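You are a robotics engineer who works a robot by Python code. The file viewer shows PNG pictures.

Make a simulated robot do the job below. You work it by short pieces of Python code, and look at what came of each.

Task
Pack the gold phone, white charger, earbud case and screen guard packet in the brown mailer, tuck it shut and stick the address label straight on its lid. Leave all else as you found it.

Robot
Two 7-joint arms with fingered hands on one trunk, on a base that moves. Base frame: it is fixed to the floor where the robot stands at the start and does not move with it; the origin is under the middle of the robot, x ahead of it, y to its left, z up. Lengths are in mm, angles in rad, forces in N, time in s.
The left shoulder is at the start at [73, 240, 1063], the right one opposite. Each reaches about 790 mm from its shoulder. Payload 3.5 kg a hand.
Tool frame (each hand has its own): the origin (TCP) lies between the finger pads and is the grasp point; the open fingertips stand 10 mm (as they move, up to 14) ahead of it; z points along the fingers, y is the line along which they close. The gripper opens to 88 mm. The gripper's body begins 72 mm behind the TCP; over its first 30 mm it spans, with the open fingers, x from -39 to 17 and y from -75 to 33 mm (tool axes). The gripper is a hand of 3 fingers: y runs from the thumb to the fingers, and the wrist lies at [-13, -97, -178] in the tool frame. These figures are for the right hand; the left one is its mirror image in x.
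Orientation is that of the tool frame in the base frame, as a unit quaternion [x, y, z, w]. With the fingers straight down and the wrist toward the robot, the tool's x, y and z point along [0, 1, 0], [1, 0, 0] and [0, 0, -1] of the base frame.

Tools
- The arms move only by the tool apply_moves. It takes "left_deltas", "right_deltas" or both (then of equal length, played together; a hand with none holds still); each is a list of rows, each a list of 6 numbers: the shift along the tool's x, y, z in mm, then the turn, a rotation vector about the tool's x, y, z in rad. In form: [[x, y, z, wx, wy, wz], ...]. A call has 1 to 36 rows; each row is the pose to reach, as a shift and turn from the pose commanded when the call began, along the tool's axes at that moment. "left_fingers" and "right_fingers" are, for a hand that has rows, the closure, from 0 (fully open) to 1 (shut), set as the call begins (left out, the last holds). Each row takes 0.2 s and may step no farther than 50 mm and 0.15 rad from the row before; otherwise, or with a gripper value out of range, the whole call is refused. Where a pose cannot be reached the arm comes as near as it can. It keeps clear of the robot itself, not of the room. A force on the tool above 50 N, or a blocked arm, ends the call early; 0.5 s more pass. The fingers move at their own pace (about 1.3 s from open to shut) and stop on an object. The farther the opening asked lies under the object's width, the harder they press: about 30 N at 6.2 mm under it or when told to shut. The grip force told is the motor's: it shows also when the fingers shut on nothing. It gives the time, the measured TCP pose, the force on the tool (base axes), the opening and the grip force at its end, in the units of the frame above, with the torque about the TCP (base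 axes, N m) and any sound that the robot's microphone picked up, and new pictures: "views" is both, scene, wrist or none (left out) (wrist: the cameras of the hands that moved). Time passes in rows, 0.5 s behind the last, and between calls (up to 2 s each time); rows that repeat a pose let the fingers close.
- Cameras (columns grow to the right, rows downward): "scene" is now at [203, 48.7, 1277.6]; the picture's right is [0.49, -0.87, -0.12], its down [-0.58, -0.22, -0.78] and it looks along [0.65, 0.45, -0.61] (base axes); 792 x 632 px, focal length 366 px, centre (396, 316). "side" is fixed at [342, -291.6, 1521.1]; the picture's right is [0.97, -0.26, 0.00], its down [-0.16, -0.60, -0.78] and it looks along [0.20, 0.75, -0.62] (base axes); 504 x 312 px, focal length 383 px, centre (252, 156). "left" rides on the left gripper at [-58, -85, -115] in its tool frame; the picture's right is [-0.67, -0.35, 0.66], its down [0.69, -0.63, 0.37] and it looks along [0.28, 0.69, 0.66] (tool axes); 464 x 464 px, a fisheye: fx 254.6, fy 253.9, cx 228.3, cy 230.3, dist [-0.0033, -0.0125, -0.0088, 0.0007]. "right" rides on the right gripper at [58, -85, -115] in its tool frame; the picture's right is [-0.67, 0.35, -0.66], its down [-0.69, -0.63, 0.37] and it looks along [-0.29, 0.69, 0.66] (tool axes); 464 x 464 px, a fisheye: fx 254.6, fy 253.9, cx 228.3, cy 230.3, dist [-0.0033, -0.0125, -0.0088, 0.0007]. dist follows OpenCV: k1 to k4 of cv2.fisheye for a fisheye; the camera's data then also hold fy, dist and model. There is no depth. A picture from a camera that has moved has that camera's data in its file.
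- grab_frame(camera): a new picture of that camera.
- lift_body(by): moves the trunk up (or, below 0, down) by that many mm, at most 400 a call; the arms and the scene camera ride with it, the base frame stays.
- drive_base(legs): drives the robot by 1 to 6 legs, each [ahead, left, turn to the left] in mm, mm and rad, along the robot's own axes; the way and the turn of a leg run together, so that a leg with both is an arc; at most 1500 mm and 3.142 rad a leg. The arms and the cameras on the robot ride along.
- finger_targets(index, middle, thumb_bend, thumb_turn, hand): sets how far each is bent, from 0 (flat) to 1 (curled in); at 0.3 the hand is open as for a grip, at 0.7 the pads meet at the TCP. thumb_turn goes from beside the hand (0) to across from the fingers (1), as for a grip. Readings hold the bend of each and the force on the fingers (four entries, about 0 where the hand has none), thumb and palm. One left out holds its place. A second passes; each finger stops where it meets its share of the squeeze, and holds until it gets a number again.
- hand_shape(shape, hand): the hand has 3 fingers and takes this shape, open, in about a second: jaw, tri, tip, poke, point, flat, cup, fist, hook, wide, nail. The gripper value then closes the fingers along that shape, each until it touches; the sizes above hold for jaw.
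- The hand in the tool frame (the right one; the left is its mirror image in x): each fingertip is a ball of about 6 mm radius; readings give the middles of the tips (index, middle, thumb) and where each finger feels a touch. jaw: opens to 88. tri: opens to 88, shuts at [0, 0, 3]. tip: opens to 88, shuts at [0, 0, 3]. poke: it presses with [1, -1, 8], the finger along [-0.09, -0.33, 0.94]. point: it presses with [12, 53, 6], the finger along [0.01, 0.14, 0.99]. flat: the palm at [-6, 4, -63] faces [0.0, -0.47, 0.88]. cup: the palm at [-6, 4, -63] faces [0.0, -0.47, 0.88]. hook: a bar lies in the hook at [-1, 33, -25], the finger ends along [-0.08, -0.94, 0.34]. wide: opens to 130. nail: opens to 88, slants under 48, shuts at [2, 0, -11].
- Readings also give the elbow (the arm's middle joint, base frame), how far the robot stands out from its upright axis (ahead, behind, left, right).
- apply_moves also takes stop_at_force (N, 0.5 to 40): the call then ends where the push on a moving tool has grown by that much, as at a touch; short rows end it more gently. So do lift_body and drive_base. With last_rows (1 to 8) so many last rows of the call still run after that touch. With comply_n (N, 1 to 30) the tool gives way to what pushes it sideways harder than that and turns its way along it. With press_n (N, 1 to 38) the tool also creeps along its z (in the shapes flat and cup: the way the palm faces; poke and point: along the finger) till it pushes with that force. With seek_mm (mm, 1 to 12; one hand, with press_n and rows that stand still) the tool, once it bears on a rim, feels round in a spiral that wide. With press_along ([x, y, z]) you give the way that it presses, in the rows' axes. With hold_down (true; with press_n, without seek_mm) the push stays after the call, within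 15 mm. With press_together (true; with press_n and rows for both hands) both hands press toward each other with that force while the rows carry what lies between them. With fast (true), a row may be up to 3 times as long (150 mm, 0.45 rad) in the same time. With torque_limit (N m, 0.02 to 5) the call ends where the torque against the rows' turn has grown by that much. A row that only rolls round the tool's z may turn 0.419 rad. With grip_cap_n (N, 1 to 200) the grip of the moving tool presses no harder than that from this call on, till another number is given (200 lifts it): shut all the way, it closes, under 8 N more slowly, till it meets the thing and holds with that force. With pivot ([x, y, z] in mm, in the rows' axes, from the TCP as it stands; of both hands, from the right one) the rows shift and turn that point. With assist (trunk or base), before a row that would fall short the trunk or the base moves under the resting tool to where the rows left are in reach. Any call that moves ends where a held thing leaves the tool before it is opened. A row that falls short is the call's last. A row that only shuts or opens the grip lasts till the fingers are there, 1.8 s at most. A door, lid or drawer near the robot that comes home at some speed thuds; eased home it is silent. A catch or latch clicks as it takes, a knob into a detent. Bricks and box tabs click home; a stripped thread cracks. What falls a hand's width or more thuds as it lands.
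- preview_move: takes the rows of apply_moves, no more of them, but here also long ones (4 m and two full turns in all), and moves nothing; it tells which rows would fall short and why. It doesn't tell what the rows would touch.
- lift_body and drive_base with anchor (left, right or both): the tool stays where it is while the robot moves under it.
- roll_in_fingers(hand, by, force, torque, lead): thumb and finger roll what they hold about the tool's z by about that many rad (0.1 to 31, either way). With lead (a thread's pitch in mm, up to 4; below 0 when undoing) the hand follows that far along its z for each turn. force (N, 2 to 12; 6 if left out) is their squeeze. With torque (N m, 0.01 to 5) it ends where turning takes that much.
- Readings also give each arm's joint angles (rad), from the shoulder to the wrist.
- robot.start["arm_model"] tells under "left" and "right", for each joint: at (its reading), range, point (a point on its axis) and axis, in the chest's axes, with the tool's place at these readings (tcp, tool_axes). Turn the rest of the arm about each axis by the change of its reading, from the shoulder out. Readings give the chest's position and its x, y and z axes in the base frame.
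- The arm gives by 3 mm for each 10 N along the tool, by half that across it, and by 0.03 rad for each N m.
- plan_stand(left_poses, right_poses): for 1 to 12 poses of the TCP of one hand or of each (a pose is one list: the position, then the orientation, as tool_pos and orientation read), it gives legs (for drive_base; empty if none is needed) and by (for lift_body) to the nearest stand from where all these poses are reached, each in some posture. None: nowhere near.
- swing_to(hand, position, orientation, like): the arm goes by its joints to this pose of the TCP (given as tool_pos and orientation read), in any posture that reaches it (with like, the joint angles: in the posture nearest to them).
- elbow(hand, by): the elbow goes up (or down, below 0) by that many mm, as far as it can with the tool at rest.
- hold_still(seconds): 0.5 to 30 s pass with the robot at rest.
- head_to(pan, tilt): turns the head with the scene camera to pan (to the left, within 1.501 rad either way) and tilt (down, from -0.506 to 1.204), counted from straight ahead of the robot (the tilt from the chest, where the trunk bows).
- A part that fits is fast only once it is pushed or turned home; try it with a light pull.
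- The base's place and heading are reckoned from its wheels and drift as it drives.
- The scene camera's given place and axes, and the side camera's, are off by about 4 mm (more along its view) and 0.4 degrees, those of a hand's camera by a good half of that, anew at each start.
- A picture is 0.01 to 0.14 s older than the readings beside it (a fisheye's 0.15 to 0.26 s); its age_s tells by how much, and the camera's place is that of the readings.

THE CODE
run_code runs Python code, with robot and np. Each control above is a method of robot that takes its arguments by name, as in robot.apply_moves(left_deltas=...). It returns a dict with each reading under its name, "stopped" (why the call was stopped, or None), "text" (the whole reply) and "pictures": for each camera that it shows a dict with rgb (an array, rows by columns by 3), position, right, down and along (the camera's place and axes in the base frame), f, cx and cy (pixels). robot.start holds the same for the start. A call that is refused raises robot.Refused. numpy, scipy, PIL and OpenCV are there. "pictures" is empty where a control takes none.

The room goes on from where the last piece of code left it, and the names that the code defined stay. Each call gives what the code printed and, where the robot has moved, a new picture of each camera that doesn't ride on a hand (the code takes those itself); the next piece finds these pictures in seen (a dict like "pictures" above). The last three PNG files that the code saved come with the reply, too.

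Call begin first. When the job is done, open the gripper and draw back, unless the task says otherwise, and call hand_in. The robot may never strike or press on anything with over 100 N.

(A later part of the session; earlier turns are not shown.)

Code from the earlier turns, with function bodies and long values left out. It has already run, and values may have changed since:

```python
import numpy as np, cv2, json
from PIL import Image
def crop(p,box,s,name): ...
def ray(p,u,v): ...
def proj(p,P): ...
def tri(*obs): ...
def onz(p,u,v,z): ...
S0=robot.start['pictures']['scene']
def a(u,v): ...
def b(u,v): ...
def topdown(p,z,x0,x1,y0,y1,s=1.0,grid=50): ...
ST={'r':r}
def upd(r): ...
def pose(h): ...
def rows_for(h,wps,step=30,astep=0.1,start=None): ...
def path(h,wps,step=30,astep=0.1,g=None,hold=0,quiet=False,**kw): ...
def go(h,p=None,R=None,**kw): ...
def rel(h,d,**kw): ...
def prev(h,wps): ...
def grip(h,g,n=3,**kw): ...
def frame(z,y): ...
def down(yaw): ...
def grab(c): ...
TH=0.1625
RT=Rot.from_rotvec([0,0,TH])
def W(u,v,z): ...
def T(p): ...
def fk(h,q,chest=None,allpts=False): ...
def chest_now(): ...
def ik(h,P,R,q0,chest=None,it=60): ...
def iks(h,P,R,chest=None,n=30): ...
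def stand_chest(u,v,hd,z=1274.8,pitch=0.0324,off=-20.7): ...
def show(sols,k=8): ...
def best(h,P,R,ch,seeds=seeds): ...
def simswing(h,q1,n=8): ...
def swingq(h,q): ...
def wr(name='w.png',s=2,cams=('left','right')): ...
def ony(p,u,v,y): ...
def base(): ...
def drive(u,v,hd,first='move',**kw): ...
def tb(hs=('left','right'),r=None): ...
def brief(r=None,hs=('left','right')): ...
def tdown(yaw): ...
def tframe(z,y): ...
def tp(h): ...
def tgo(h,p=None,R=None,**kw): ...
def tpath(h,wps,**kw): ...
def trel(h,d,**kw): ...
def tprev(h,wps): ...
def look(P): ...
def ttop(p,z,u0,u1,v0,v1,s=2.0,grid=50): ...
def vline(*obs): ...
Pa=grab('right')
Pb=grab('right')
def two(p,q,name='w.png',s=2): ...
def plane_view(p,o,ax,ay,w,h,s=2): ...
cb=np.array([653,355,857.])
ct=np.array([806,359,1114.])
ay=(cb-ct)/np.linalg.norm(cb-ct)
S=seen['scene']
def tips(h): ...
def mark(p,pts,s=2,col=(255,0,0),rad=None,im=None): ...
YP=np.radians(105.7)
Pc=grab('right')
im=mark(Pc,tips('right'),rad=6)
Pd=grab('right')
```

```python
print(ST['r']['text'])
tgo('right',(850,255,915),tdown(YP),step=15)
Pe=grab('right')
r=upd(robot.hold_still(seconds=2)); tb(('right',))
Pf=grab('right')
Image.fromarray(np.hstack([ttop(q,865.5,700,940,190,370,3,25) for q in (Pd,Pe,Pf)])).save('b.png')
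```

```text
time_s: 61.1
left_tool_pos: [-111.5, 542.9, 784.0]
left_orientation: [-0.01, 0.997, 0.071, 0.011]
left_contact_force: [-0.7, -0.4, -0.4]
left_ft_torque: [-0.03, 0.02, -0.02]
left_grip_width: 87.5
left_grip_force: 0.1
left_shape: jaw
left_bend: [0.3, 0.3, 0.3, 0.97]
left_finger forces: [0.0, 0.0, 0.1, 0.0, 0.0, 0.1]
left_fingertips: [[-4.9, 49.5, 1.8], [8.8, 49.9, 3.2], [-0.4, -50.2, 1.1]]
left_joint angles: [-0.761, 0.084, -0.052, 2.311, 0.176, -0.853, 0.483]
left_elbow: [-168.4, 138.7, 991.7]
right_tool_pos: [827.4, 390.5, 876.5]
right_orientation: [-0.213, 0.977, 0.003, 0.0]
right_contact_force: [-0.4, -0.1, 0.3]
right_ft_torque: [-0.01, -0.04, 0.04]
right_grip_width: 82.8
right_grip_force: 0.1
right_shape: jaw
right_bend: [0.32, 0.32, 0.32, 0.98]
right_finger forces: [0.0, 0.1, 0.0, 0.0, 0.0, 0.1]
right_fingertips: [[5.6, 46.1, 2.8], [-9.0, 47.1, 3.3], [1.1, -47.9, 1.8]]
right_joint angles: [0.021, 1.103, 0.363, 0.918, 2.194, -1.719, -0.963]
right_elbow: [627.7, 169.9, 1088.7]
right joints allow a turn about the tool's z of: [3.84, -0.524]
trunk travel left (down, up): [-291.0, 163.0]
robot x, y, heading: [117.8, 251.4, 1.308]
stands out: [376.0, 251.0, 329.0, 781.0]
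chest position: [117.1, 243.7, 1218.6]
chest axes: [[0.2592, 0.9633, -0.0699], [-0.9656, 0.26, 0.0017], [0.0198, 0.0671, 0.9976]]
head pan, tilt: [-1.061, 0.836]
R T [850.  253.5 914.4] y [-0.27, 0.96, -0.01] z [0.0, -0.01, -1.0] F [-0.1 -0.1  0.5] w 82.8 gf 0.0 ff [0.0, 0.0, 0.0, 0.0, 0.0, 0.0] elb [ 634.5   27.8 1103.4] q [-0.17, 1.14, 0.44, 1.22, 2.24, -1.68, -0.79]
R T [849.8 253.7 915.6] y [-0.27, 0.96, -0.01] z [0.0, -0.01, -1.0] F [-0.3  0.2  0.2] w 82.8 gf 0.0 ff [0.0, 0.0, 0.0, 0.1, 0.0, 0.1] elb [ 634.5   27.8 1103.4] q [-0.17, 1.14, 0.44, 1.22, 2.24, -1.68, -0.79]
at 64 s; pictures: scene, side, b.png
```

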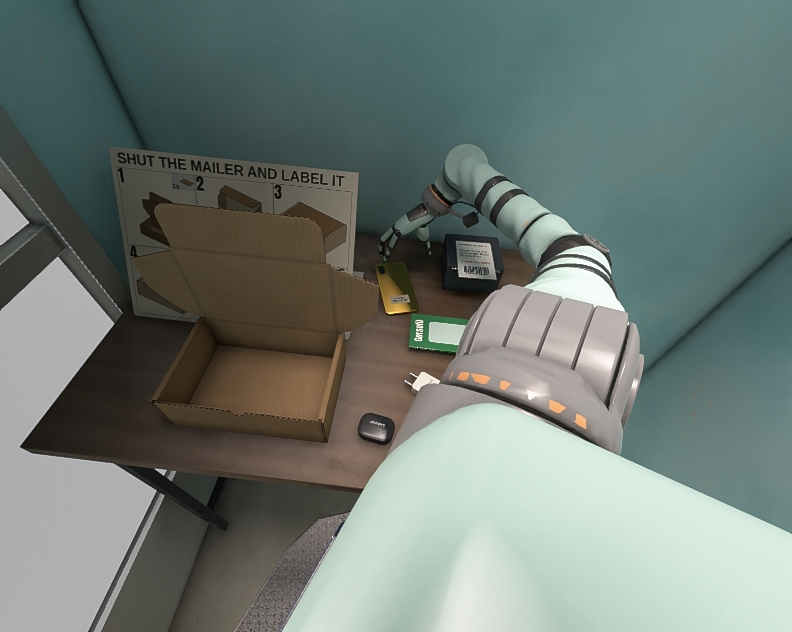

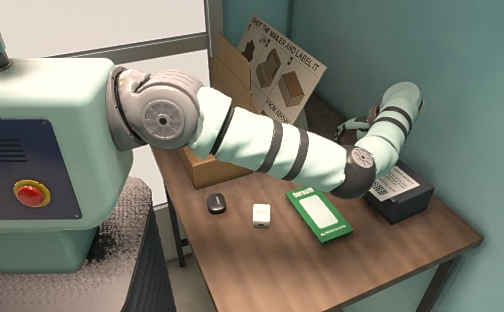

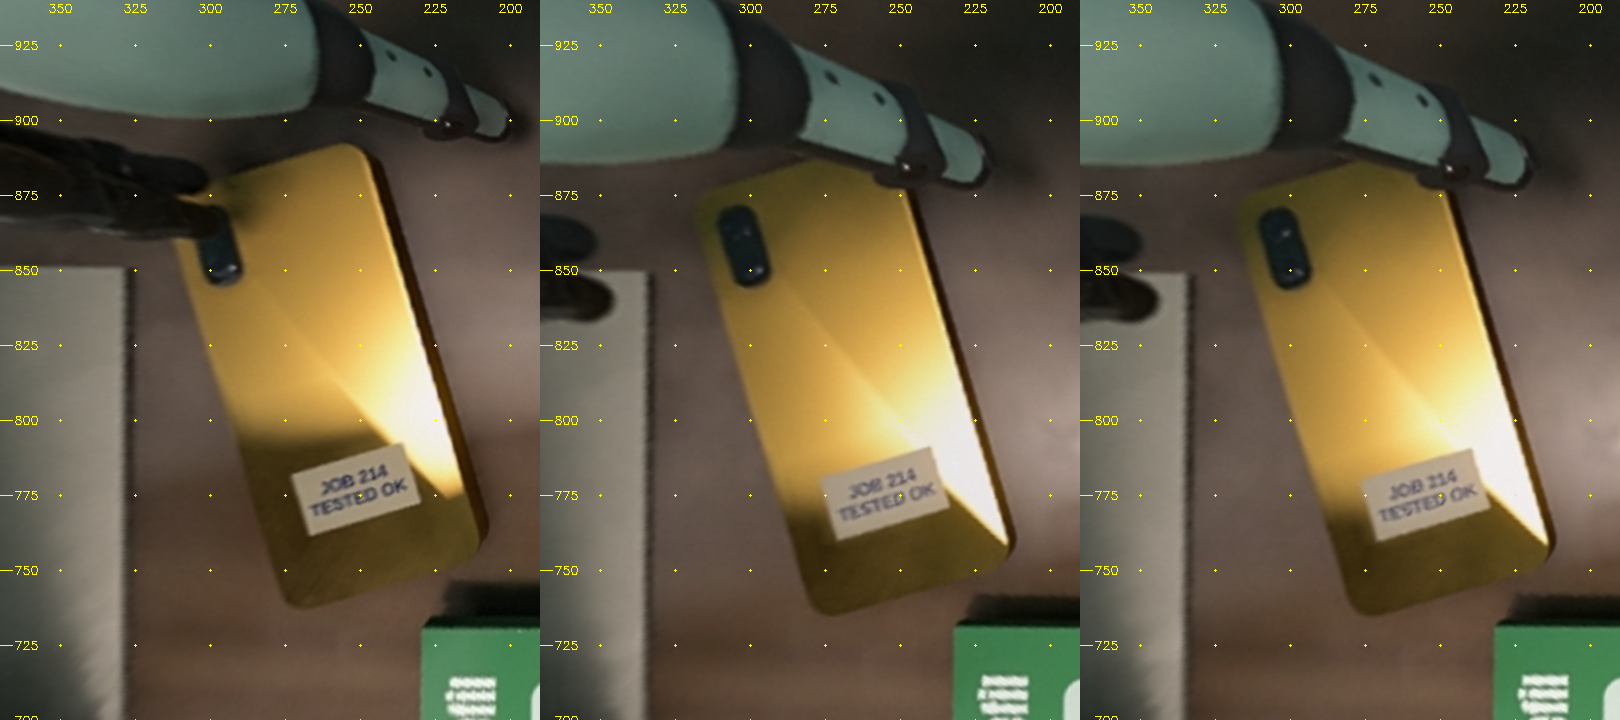

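```python
YP=np.radians(106.5)
tpath('right',[((813,264,912),tdown(YP)),((813,264,880),None)],step=15,hold=2)
Pd=grab('right'); Image.fromarray(np.hstack([mark(Pd,tips('right'),rad=6,s=720/464),ttop(Pd,865.5,700,940,190,370,3,25)])).save('a.png'); print(tips('right'))
```

```text
R T [812.8 264.7 879.6] y [-0.28, 0.96, 0.0] z [0.0, 0.0, -1.0] F [ 0.2 -0.5  0.9] w 82.8 gf 0.1 ff [0.1, 0.0, 0.0, 0.0, 0.0, 0.1] elb [ 613.5   14.8 1079.1] q [-0.24, 1.04, 0.43, 1.37, 2.14, -1.57, -0.79]
[[794.5 307.3 876.9]
 [808.2 312.4 876.4]
 [825.3 218.4 877.7]]
at 66 s; pictures: scene, side, a.png
```

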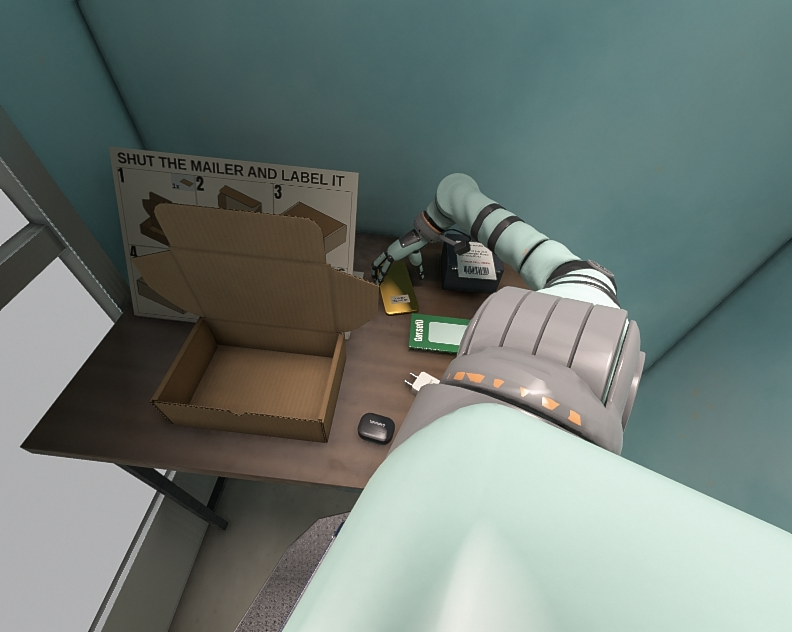

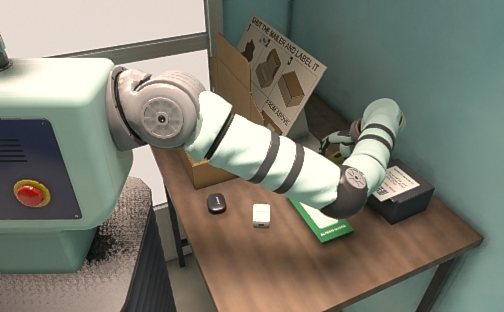

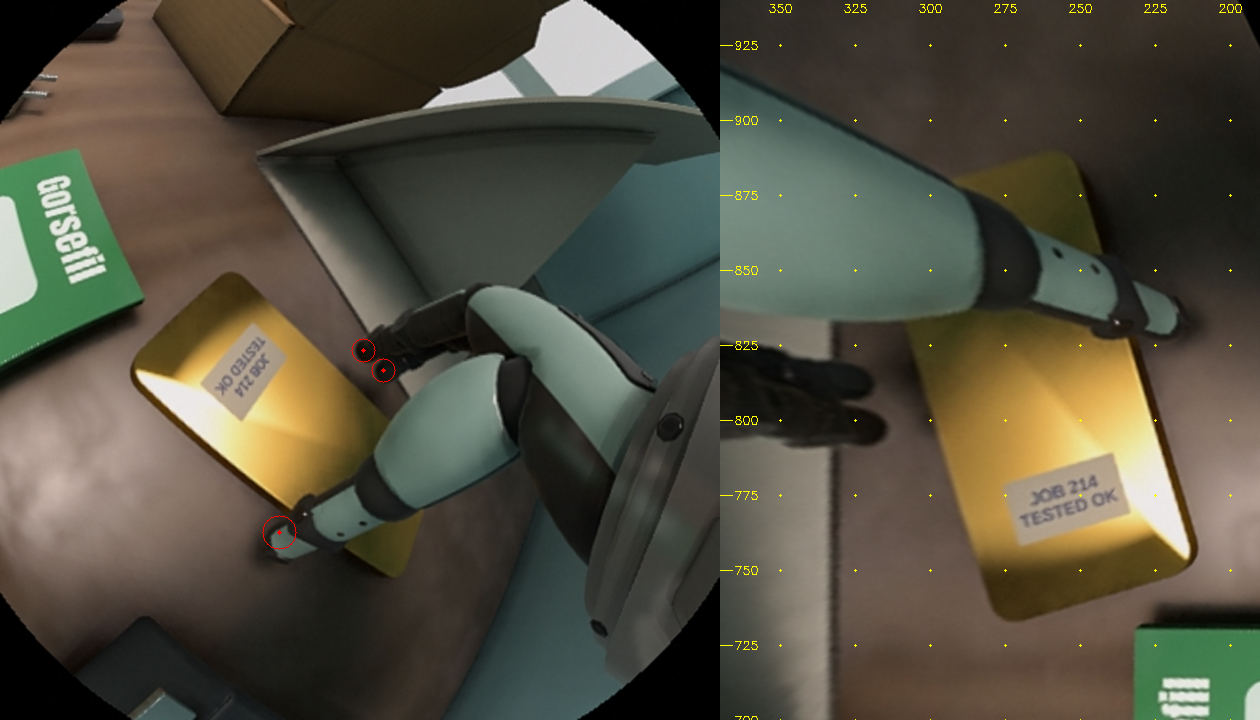

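```python
r=trel('right',(0,-1,-22),step=1.5,stop_at_force=2.5)
print(tips('right'))
r=upd(robot.hold_still(seconds=0.5)); tb(('right',))
```

```text
R T [814.8 265.7 859.1] y [-0.28, 0.96, 0.0] z [0.0, 0.0, -1.0] F [0.1 0.5 1.2] w 80.0 gf 0.0 ff [0.5, 0.7, 0.0, 0.1, 0.1, 0.0] elb [ 609.2   18.6 1068.8] q [-0.21, 1.0, 0.41, 1.33, 2.11, -1.56, -0.83]
  stopped: stopped in row 15 (right hand): the force on the tool changed by as much as was asked; the commanded pose now lies on the row's line, as far along as the tool got ["stopped in row 15 (right hand): the force on the tool changed by as much as was asked; the commanded pose now lies on the row's line, as far along as the tool got"]
[[796.5 308.3 856.4]
 [810.2 313.4 855.9]
 [827.2 219.4 857.2]]
R T [814.7 265.3 858.9] y [-0.28, 0.96, 0.0] z [0.0, 0.0, -1.0] F [ 0.7 -0.1  0.4] w 80.0 gf 0.0 ff [0.4, 1.1, 0.0, 0.0, 0.0, 0.0] elb [ 609.    18.9 1066.2] q [-0.21, 1.0, 0.41, 1.33, 2.11, -1.56, -0.84]
at 70 s; pictures: scene, side
```

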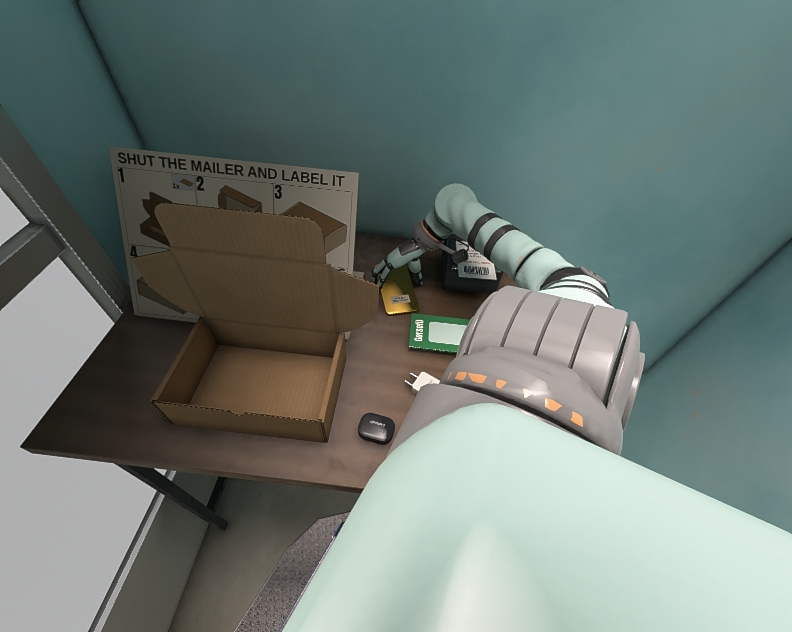

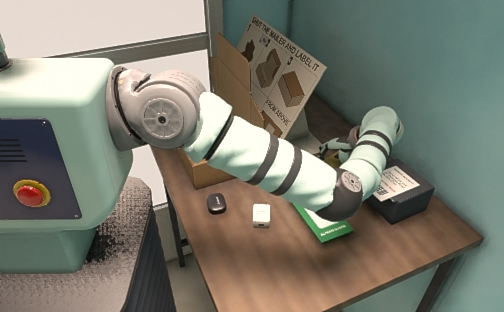

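```python
print(ST['r']['text'])
Pd=grab('right'); Image.fromarray(np.hstack([mark(Pd,tips('right'),rad=6,s=900/464),ttop(Pd,865.5,700,940,190,370,3.75,25)])).save('a.png'); print(tips('right'))
```

```text
time_s: 70.3
left_tool_pos: [-111.6, 542.8, 784.0]
left_orientation: [-0.01, 0.997, 0.071, 0.011]
left_contact_force: [-0.2, -0.9, 0.7]
left_mean force: [0.28, -0.01, -0.1]
left_ft_torque: [-0.01, 0.04, 0.01]
left_grip_width: 87.5
left_grip_force: 0.1
left_shape: jaw
left_bend: [0.3, 0.3, 0.3, 0.97]
left_finger forces: [0.0, 0.0, 0.0, 0.0, 0.1, 0.1]
left_fingertips: [[-4.9, 49.5, 1.8], [8.8, 49.9, 3.2], [-0.4, -50.2, 1.1]]
left_joint angles: [-0.761, 0.084, -0.054, 2.311, 0.176, -0.853, 0.483]
left_elbow: [-168.4, 138.7, 991.7]
right_tool_pos: [761.0, 393.6, 858.9]
right_orientation: [-0.222, 0.975, 0.002, 0.001]
right_contact_force: [0.7, 0.0, 0.4]
right_mean force: [0.18, 0.4, 0.79]
right_ft_torque: [0.06, 0.02, 0.01]
right_grip_width: 80.0
right_grip_force: 0.0
right_shape: jaw
right_bend: [0.33, 0.32, 0.33, 0.98]
right_finger forces: [0.4, 1.1, 0.0, 0.0, 0.0, 0.0]
right_fingertips: [[5.6, 46.1, 2.8], [-9.0, 47.1, 3.3], [1.1, -47.9, 1.8]]
right_touch: [[4.6, 41.9, 1.9], [-7.3, 48.5, 9.1], -]
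right_joint angles: [-0.211, 1.004, 0.41, 1.328, 2.11, -1.559, -0.836]
right_elbow: [597.9, 117.2, 1066.2]
trunk travel left (down, up): [-294.0, 161.0]
robot x, y, heading: [117.8, 251.4, 1.308]
stands out: [361.0, 251.0, 329.0, 712.0]
chest position: [116.6, 243.6, 1218.6]
chest axes: [[0.2593, 0.9633, -0.0698], [-0.9656, 0.26, 0.0013], [0.0194, 0.0671, 0.9976]]
head pan, tilt: [-1.061, 0.836]
[[796.3 308.  856.2]
 [810.  313.  855.8]
 [827.1 219.  856.9]]
at 70 s; pictures: a.png
```

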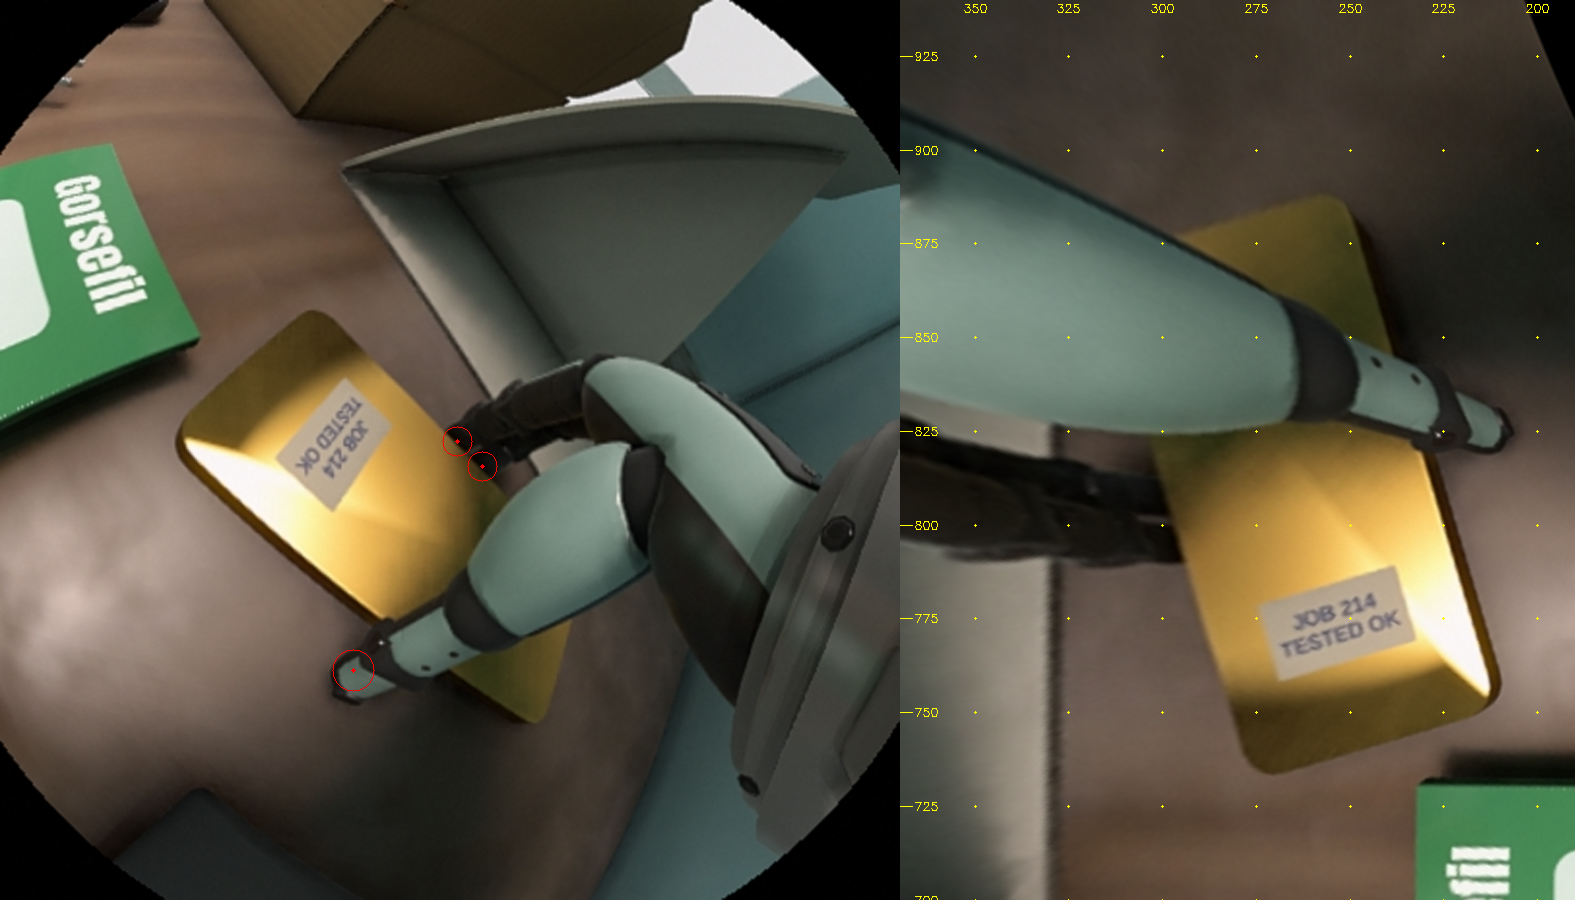

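```python
def touch(h):
    r=ST['r']; print('   tips',r[h+'_fingertips'],'touch',r.get(h+'_touch'),'mean',r.get(h+'_mean force'),'tq',r[h+'_ft_torque'])
r=grip('right',0.5,n=6,grip_cap_n=20); touch('right')
r=trel('right',(0,0,16),step=4,hold=3); touch('right')
Pd=grab('right'); Image.fromarray(mark(Pd,tips('right'),rad=6)).save('a.png')
```

```text
R T [814.4 265.3 859.4] y [-0.28, 0.96, 0.01] z [0.0, 0.01, -1.0] F [-0.2  1.3  2.6] w 72.9 gf 19.6 ff [13.9, 6.1, 0.1, 0.0, 18.5, 0.1] elb [ 609.    18.9 1066.2] q [-0.21, 1.0, 0.41, 1.33, 2.11, -1.56, -0.84]
   tips [[5.6, 41.2, 5.2], [-9.8, 41.3, 3.8], [0.6, -38.4, 3.3]] touch [[4.2, 37.5, 1.5], [-9.7, 37.0, 2.7], [-0.2, -35.4, 2.0]] mean [-0.41, 0.54, 1.32] tq [0.11, 0.07, -0.02]
R T [814.3 263.5 874.4] y [-0.28, 0.96, 0.0] z [0.0, 0.0, -1.0] F [ 0.1 -0.2 -2. ] w 72.9 gf 19.8 ff [10.3, 7.2, 0.1, 0.1, 18.0, 0.0] elb [ 612.2   12.7 1077.5] q [-0.23, 1.03, 0.43, 1.36, 2.14, -1.57, -0.8]
   tips [[5.6, 41.2, 5.2], [-9.8, 41.3, 3.8], [-1.0, -38.3, 3.6]] touch [[4.5, 37.0, 3.3], [-9.9, 36.4, 3.9], [-1.1, -35.1, 2.0]] mean [-0.06, 0.09, -1.73] tq [0.02, 0.03, -0.02]
at 74 s; pictures: scene, side, a.png
```

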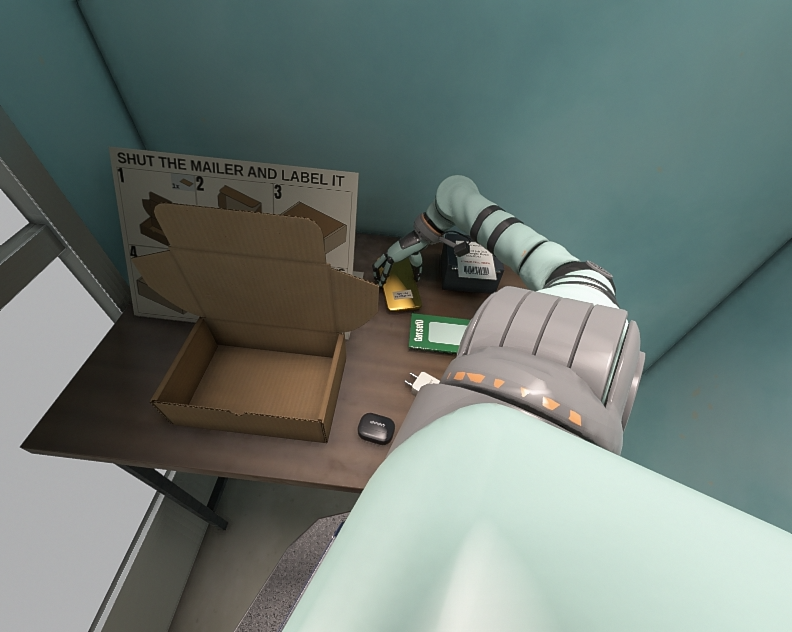

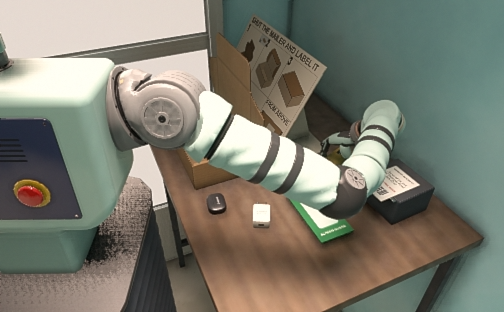

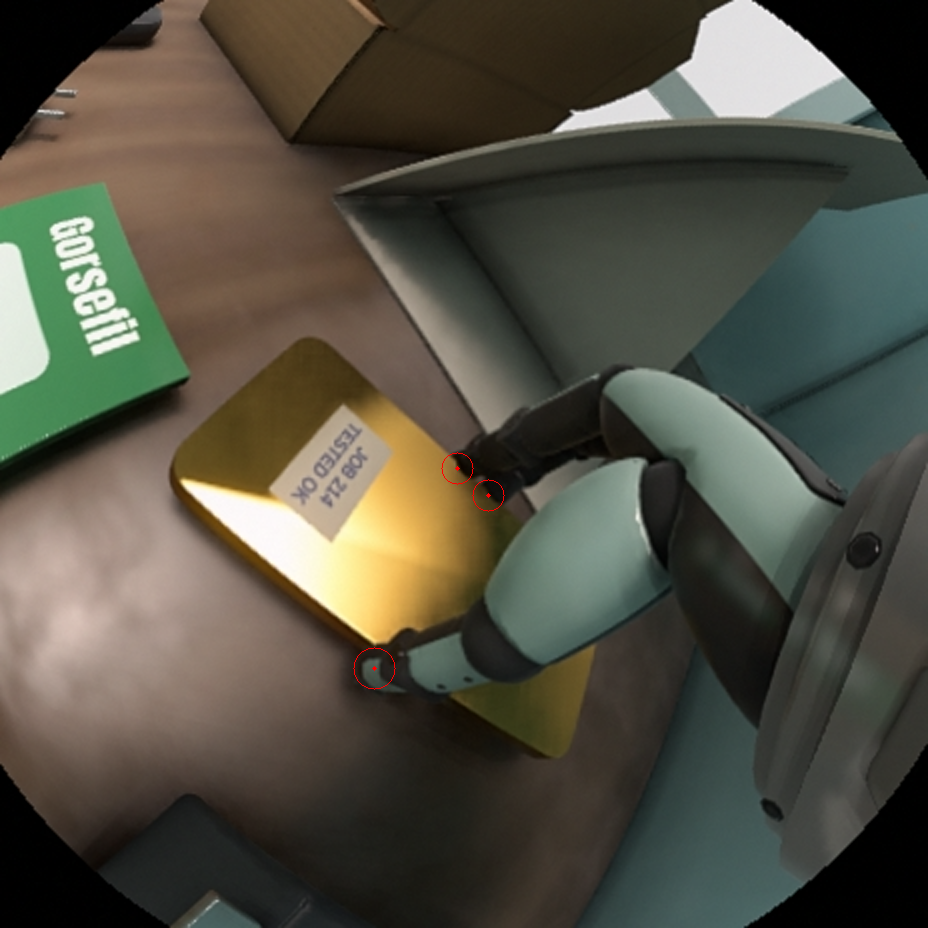

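```python
tpath('right',[((810,255,930),None),((740,170,965),tdown(1.45))],step=15,astep=0.06)
tg=[('box',(530,465,865),0),('boxU',(520,465,975),0),('boxR',(520,420,975),0),('boxL',(530,510,880),0),('pack',(684,156,860),0),('chg',(557,195,865),-0.52),('ear',(479,271,865),-0.16),('midU',(500,250,975),0)]
res=[]
for z,pitch,off in [(1274.8,0.0324,-20.7),(1330,0.0,-30)]:
  for u in (20,70,120):
    for v in (280,340):
      for hd in (0.2,0.45,0.7):
        ch=stand_chest(u,v,hd,z,pitch,off); ms=[]
        for nm,P,yaw in tg:
            s=best('right',W(*P),down(TH+yaw),ch,[[0.6,0.3,-0.6,1.5,0.4,-1.5,1.2],[0.6,0.8,-0.6,1.5,1.0,-1.5,1.2]])
            ms.append(-1 if s is None else round(float(s[2]),2))
        res.append((min(ms),z,u,v,hd,ms))
for x in sorted(res,reverse=True)[:8]: print(x)
```

```text
R T [739.1 169.8 965.4] y [0.11, 0.99, 0.0] z [0.0, 0.0, -1.0] F [ 0.4  0.2 -1.5] w 72.9 gf 19.9 ff [10.2, 6.9, 0.0, 0.0, 17.7, 0.0] elb [ 517.6 -104.3 1125.3] q [-0.84, 0.89, 0.91, 1.96, 2.08, -1.4, -0.36]
(0.41, 1330, 20, 340, 0.45, [0.63, 0.72, 0.83, 0.52, 1.02, 0.9, 0.71, 0.41])
(0.36, 1274.8, 20, 280, 0.45, [0.55, 0.6, 0.65, 0.43, 1.19, 0.77, 0.62, 0.36])
(0.34, 1330, 70, 280, 0.45, [0.46, 0.53, 0.64, 0.34, 1.13, 0.74, 0.69, 0.37])
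(0.32, 1274.8, 70, 340, 0.2, [0.46, 0.49, 0.6, 0.34, 1.08, 0.75, 0.56, 0.32])
(0.32, 1274.8, 20, 340, 0.2, [0.45, 0.52, 0.63, 0.32, 0.93, 0.93, 0.69, 0.48])
(0.31, 1330, 20, 280, 0.7, [0.72, 0.75, 0.72, 0.63, 1.2, 0.74, 0.63, 0.31])
(0.29, 1330, 20, 280, 0.45, [0.45, 0.57, 0.68, 0.29, 0.99, 0.84, 0.81, 0.51])
(0.28, 1330, 120, 340, 0.2, [0.41, 0.46, 0.57, 0.28, 1.04, 0.79, 0.63, 0.31])
at 77 s; pictures: scene, side
```

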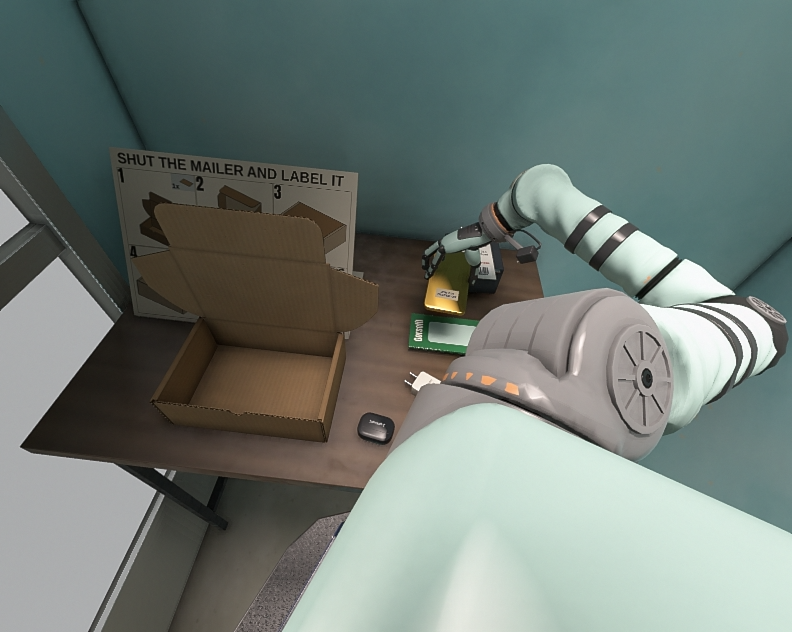

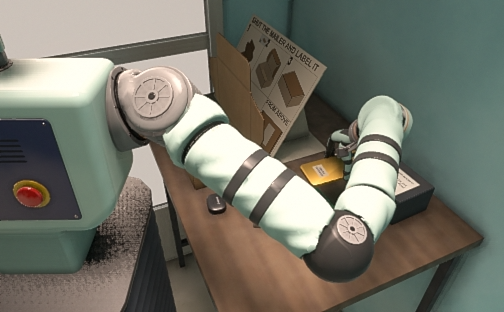

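```python
r=upd(robot.lift_body(by=90,anchor='right')); tb(('right',)); print(r['chest position'],r['chest axes'])
tprev('right',[((680,130,965),tdown(0.9))])
tgo('right',(680,130,965),tdown(0.9),step=15,astep=0.06)
drive(70,270,0.75,anchor='right')
```

```text
R T [738.5 169.2 965.4] y [0.11, 0.99, 0.0] z [0.0, 0.0, -1.0] F [ 0.  -0.4 -1.6] w 73.4 gf 19.9 ff [9.6, 7.3, 0.1, 0.0, 17.7, 0.0] elb [ 505.4  -89.6 1153.7] q [-0.68, 0.77, 0.67, 1.82, 1.87, -1.35, -0.49]
[111.0, 225.1, 1310.6] [[0.2599, 0.9655, -0.0133], [-0.9656, 0.26, 0.0015], [0.0049, 0.0125, 0.9999]]
every row is in reach
right fingertips at the last pose, as now bent (base frame): [[667.0, 278.0, 961.0], [679.0, 271.0, 962.0], [632.0, 206.0, 963.0]]
R T [683.  130.6 966.2] y [0.62, 0.78, 0.0] z [0.0, 0.0, -1.0] F [-0.1 -0.4 -2.7] w 73.5 gf 19.8 ff [9.7, 7.3, 0.2, 0.0, 17.5, 0.1] elb [ 396.8 -119.3 1149.3] q [-0.89, 0.46, 0.71, 2.19, 1.36, -1.17, 0.08]
base [70.65, 276.41, 0.75] dt 5.9 [416.0, 259.0, 329.0, 596.0]
L T [ 27.2 642.1 874.7] y [0.5, 0.86, 0.14] z [0.09, 0.11, -0.99] F [-0.7  0.3 -0.3] w 87.5 gf 0.1 ff [0.0, 0.0, 0.0, 0.1, 0.0, 0.1] elb [-218.5  315.4 1073.2] q [-0.75, 0.03, -0.03, 2.28, 0.22, -0.89, 0.4]
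R T [679.9 135.2 966.2] y [0.62, 0.78, 0.0] z [0.0, 0.0, -1.0] F [ 0.5  0.2 -1.8] w 72.3 gf 20.1 ff [8.7, 8.6, 0.0, 0.0, 17.8, 0.1] elb [ 381.4  -88.5 1126.5] q [-0.22, 0.87, 0.34, 1.73, 1.47, -1.28, 0.02]
at 88 s; pictures: scene, side
```

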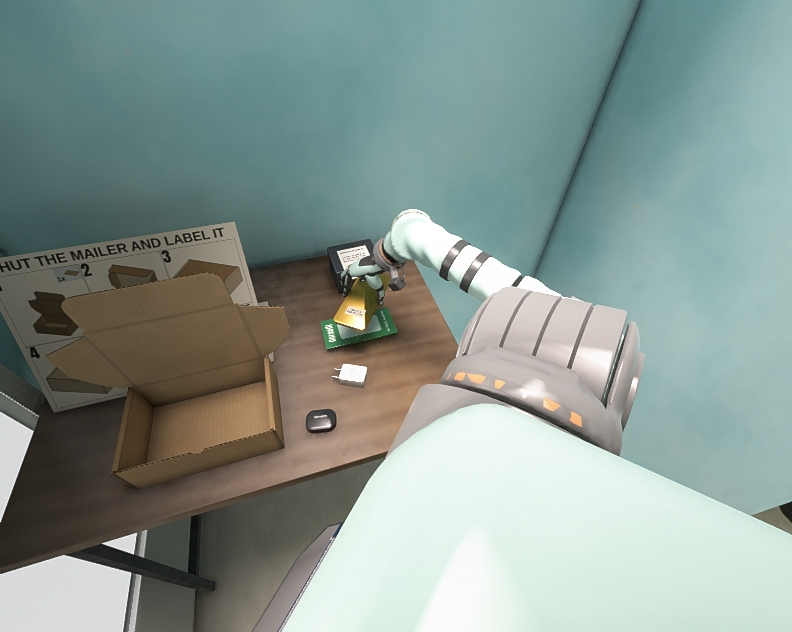

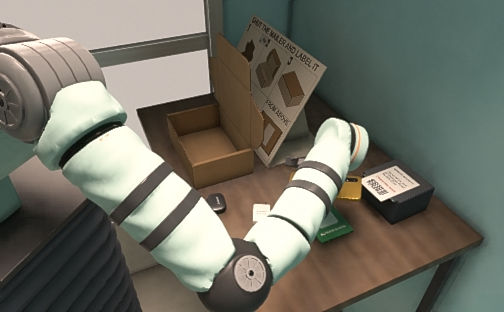

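```python
tprev('right',[((580,170,970),tdown(0.2))])
tgo('right',(580,170,970),tdown(0.2),step=15,astep=0.06)
drive(40,320,0.45,anchor='right')
H=look((540,400,880))
```

```text
every row is in reach
right fingertips at the last pose, as now bent (base frame): [[583.0, 282.0, 965.0], [588.0, 268.0, 967.0], [510.0, 249.0, 967.0]]
R T [579.6 170.9 970.3] y [0.98, 0.2, 0.0] z [0.0, 0.0, -1.0] F [-0.3 -0.1 -1.9] w 73.3 gf 20.0 ff [7.8, 8.6, 0.0, 0.0, 16.7, 0.1] elb [ 299.7  -56.4 1062.2] q [-0.32, 0.54, 0.22, 2.28, 0.78, -1.72, 1.15]
base [40.02, 319.53, 0.46] dt 4.2 [485.0, 256.0, 329.0, 478.0]
L T [106.4 680.5 875.3] y [0.73, 0.67, 0.14] z [0.12, 0.08, -0.99] F [-0.6  0.2  0.3] w 87.5 gf 0.0 ff [0.0, 0.1, 0.1, 0.0, 0.0, 0.0] elb [-225.   442.7 1072.6] q [-0.75, 0.03, -0.03, 2.28, 0.22, -0.89, 0.4]
R T [580.7 174.4 969.1] y [0.98, 0.2, 0.0] z [-0.0, 0.0, -1.0] F [-1.1 -0.2 -1.4] w 73.8 gf 20.1 ff [8.1, 8.9, 0.1, 0.0, 17.3, 0.0] elb [ 272.3  -23.2 1062.6] q [0.06, 0.59, 0.01, 1.98, 0.84, -1.66, 0.98]
at 96 s; pictures: scene, side
```

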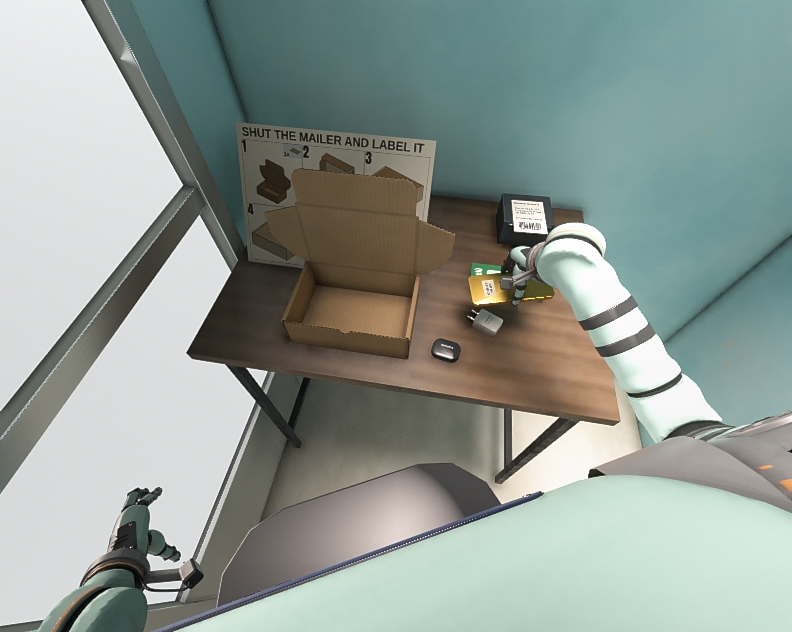

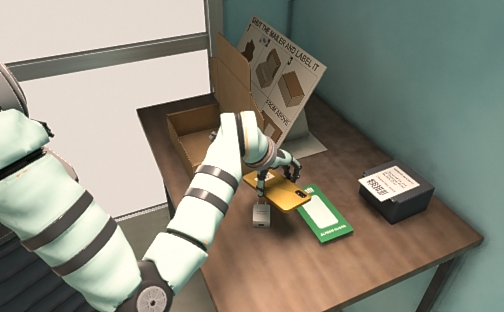

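```python
tprev('right',[((490,260,980),tdown(0)),((490,465,980),None),((528,465,960),None),((528,465,865),None)])
tgo('right',(490,260,980),tdown(0),step=15,astep=0.06,hold=2); B1=grab('right')
tgo('right',(470,400,985),tdown(0),step=15,hold=2); B2=grab('right')
tgo('right',(490,500,985),tdown(0),step=15,hold=2); B3=grab('right')
two(B2,B3); Image.fromarray(cv2.resize(B1['rgb'],None,fx=2,fy=2,interpolation=cv2.INTER_CUBIC)).save('a.png')
```

```text
every row is in reach
right fingertips at the last pose, as now bent (base frame): [[486.0, 555.0, 861.0], [488.0, 541.0, 863.0], [409.0, 537.0, 863.0]]
R T [488.8 259.3 980.6] y [1.0, -0.0, 0.0] z [0.0, 0.0, -1.0] F [-0.2  0.1 -1.5] w 72.5 gf 20.3 ff [8.4, 8.6, 0.0, 0.1, 17.3, 0.0] elb [ 220.5   68.1 1021. ] q [0.04, 0.24, -0.2, 2.22, 0.55, -2.1, 1.38]
R T [470.1 399.5 985.4] y [1.0, 0.01, 0.0] z [0.0, 0.0, -1.0] F [ 0.2  0.5 -1.9] w 72.5 gf 19.5 ff [8.4, 8.5, 0.0, 0.0, 17.3, 0.0] elb [ 276.4  146.5 1034.8] q [0.35, 0.14, -0.54, 1.96, 0.57, -2.31, 1.82]
R T [492.  499.6 983.8] y [1.0, -0.0, -0.0] z [-0.0, -0.0, -1.0] F [ 0.2  0.3 -1.9] w 74.1 gf 20.3 ff [7.0, 8.9, 0.0, 0.1, 16.5, 0.0] elb [ 309.3  226.8 1073.2] q [0.62, -0.01, -0.58, 1.54, 0.51, -2.18, 1.87]
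at 104 s; pictures: scene, side, w.png, a.png
```

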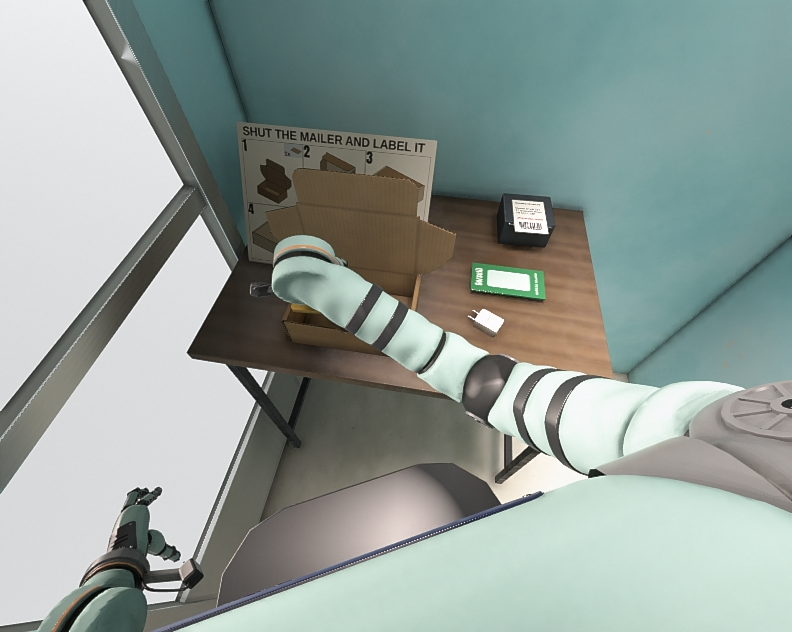

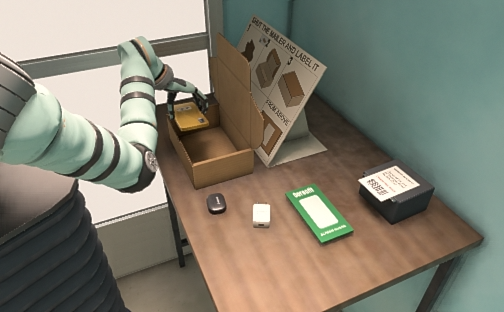

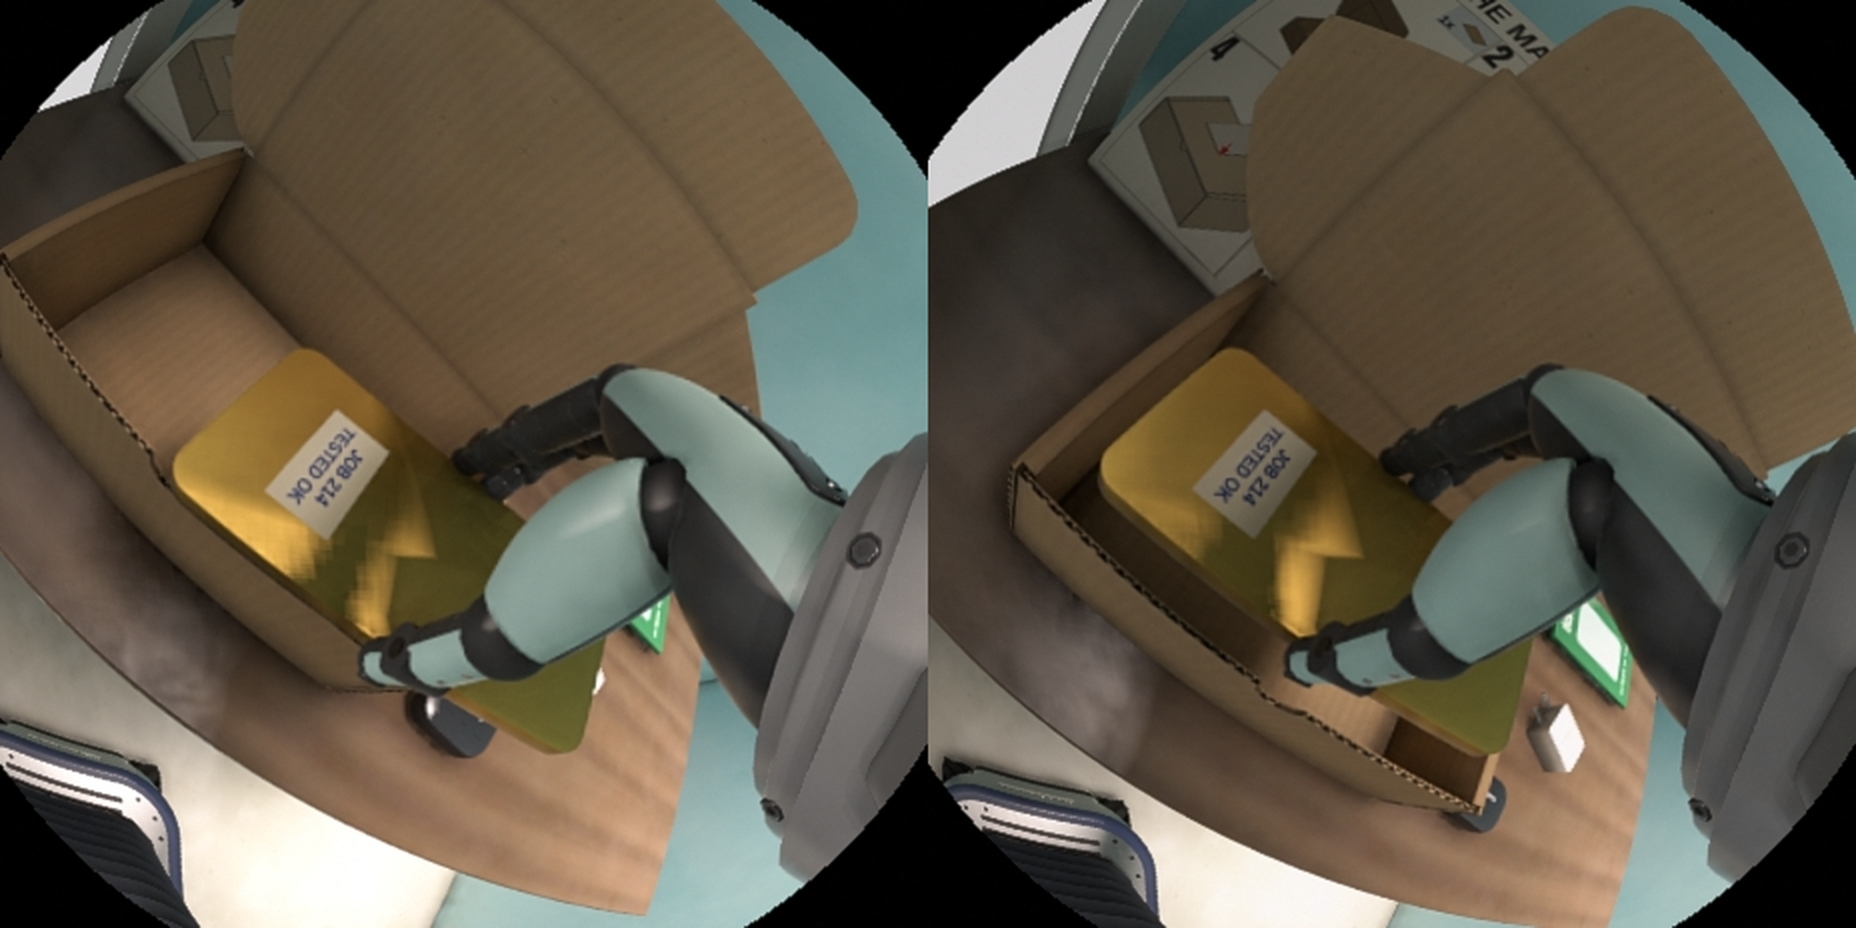

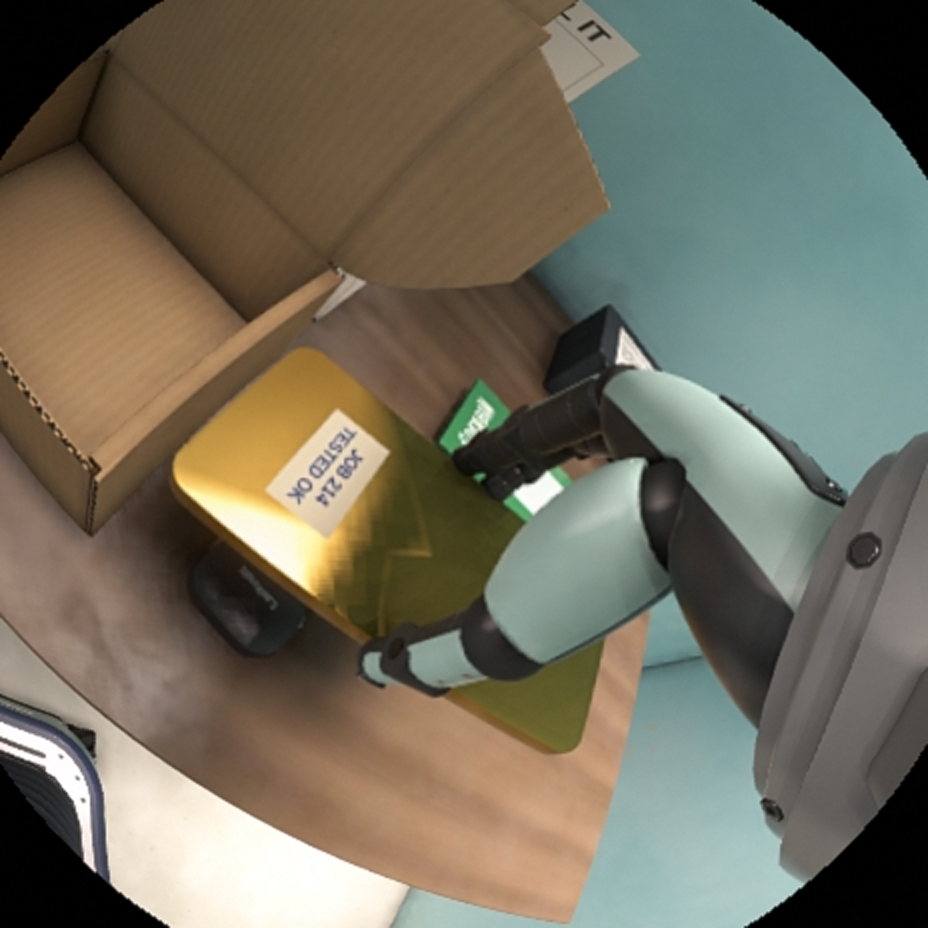

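```python
touch('right')
def o2(p,u,v): return (p,(u%928)/2-.25,v/2-.25)
def t2(nm,*obs):
    P,e=tri(*[o2(*o) for o in obs]); print(nm,T(P),round(e,1)); return T(P)
t2('FL top',(B2,3,256),(B3,1016,465))
t2('FR top',(B1,94,470),(B3,1481,811))
t2('BL top',(B2,247,150),(B3,1266,274),(B1,106,51))
t2('BL in bot',(B2,203,243),(B1,78,141))
t2('lid R top',(B2,757,299),(B1,550,36))
t2('lid L top',(B3,1508,69),(S,0,0)) if 0 else None
t2('FR bot',(B2,328,688),(B1,91,535))
print('BR top',T(onz(B1,339/2,270/2,933)),'dust tip')
Image.fromarray(np.hstack([ttop(q,933,420,660,320,620,2,25) for q in (B1,B2,B3)])).save('b.png')
```

```text
tips [[5.0, 41.8, 4.1], [-9.9, 42.0, 4.2], [0.4, -37.3, 3.1]] touch [[4.9, 38.6, 5.6], [-9.6, 38.8, 3.5], [0.8, -32.9, 3.8]] mean [-0.07, 0.2, -1.48] tq [0.01, -0.02, 0.0]
FL top [459.4 599.4 927.7] 0.9
FR top [454.6 353.7 935.1] 0.7
BL top [612.5 593.8 933.6] 1.9
BL in bot [614.  590.1 853.1] 0.8
lid R top [ 615.4  363.3 1086.5] 1.0
FR bot [455.7 352.3 850.9] 0.1
BR top [612.7 354.4 933. ] dust tip
at 104 s; pictures: b.png
```

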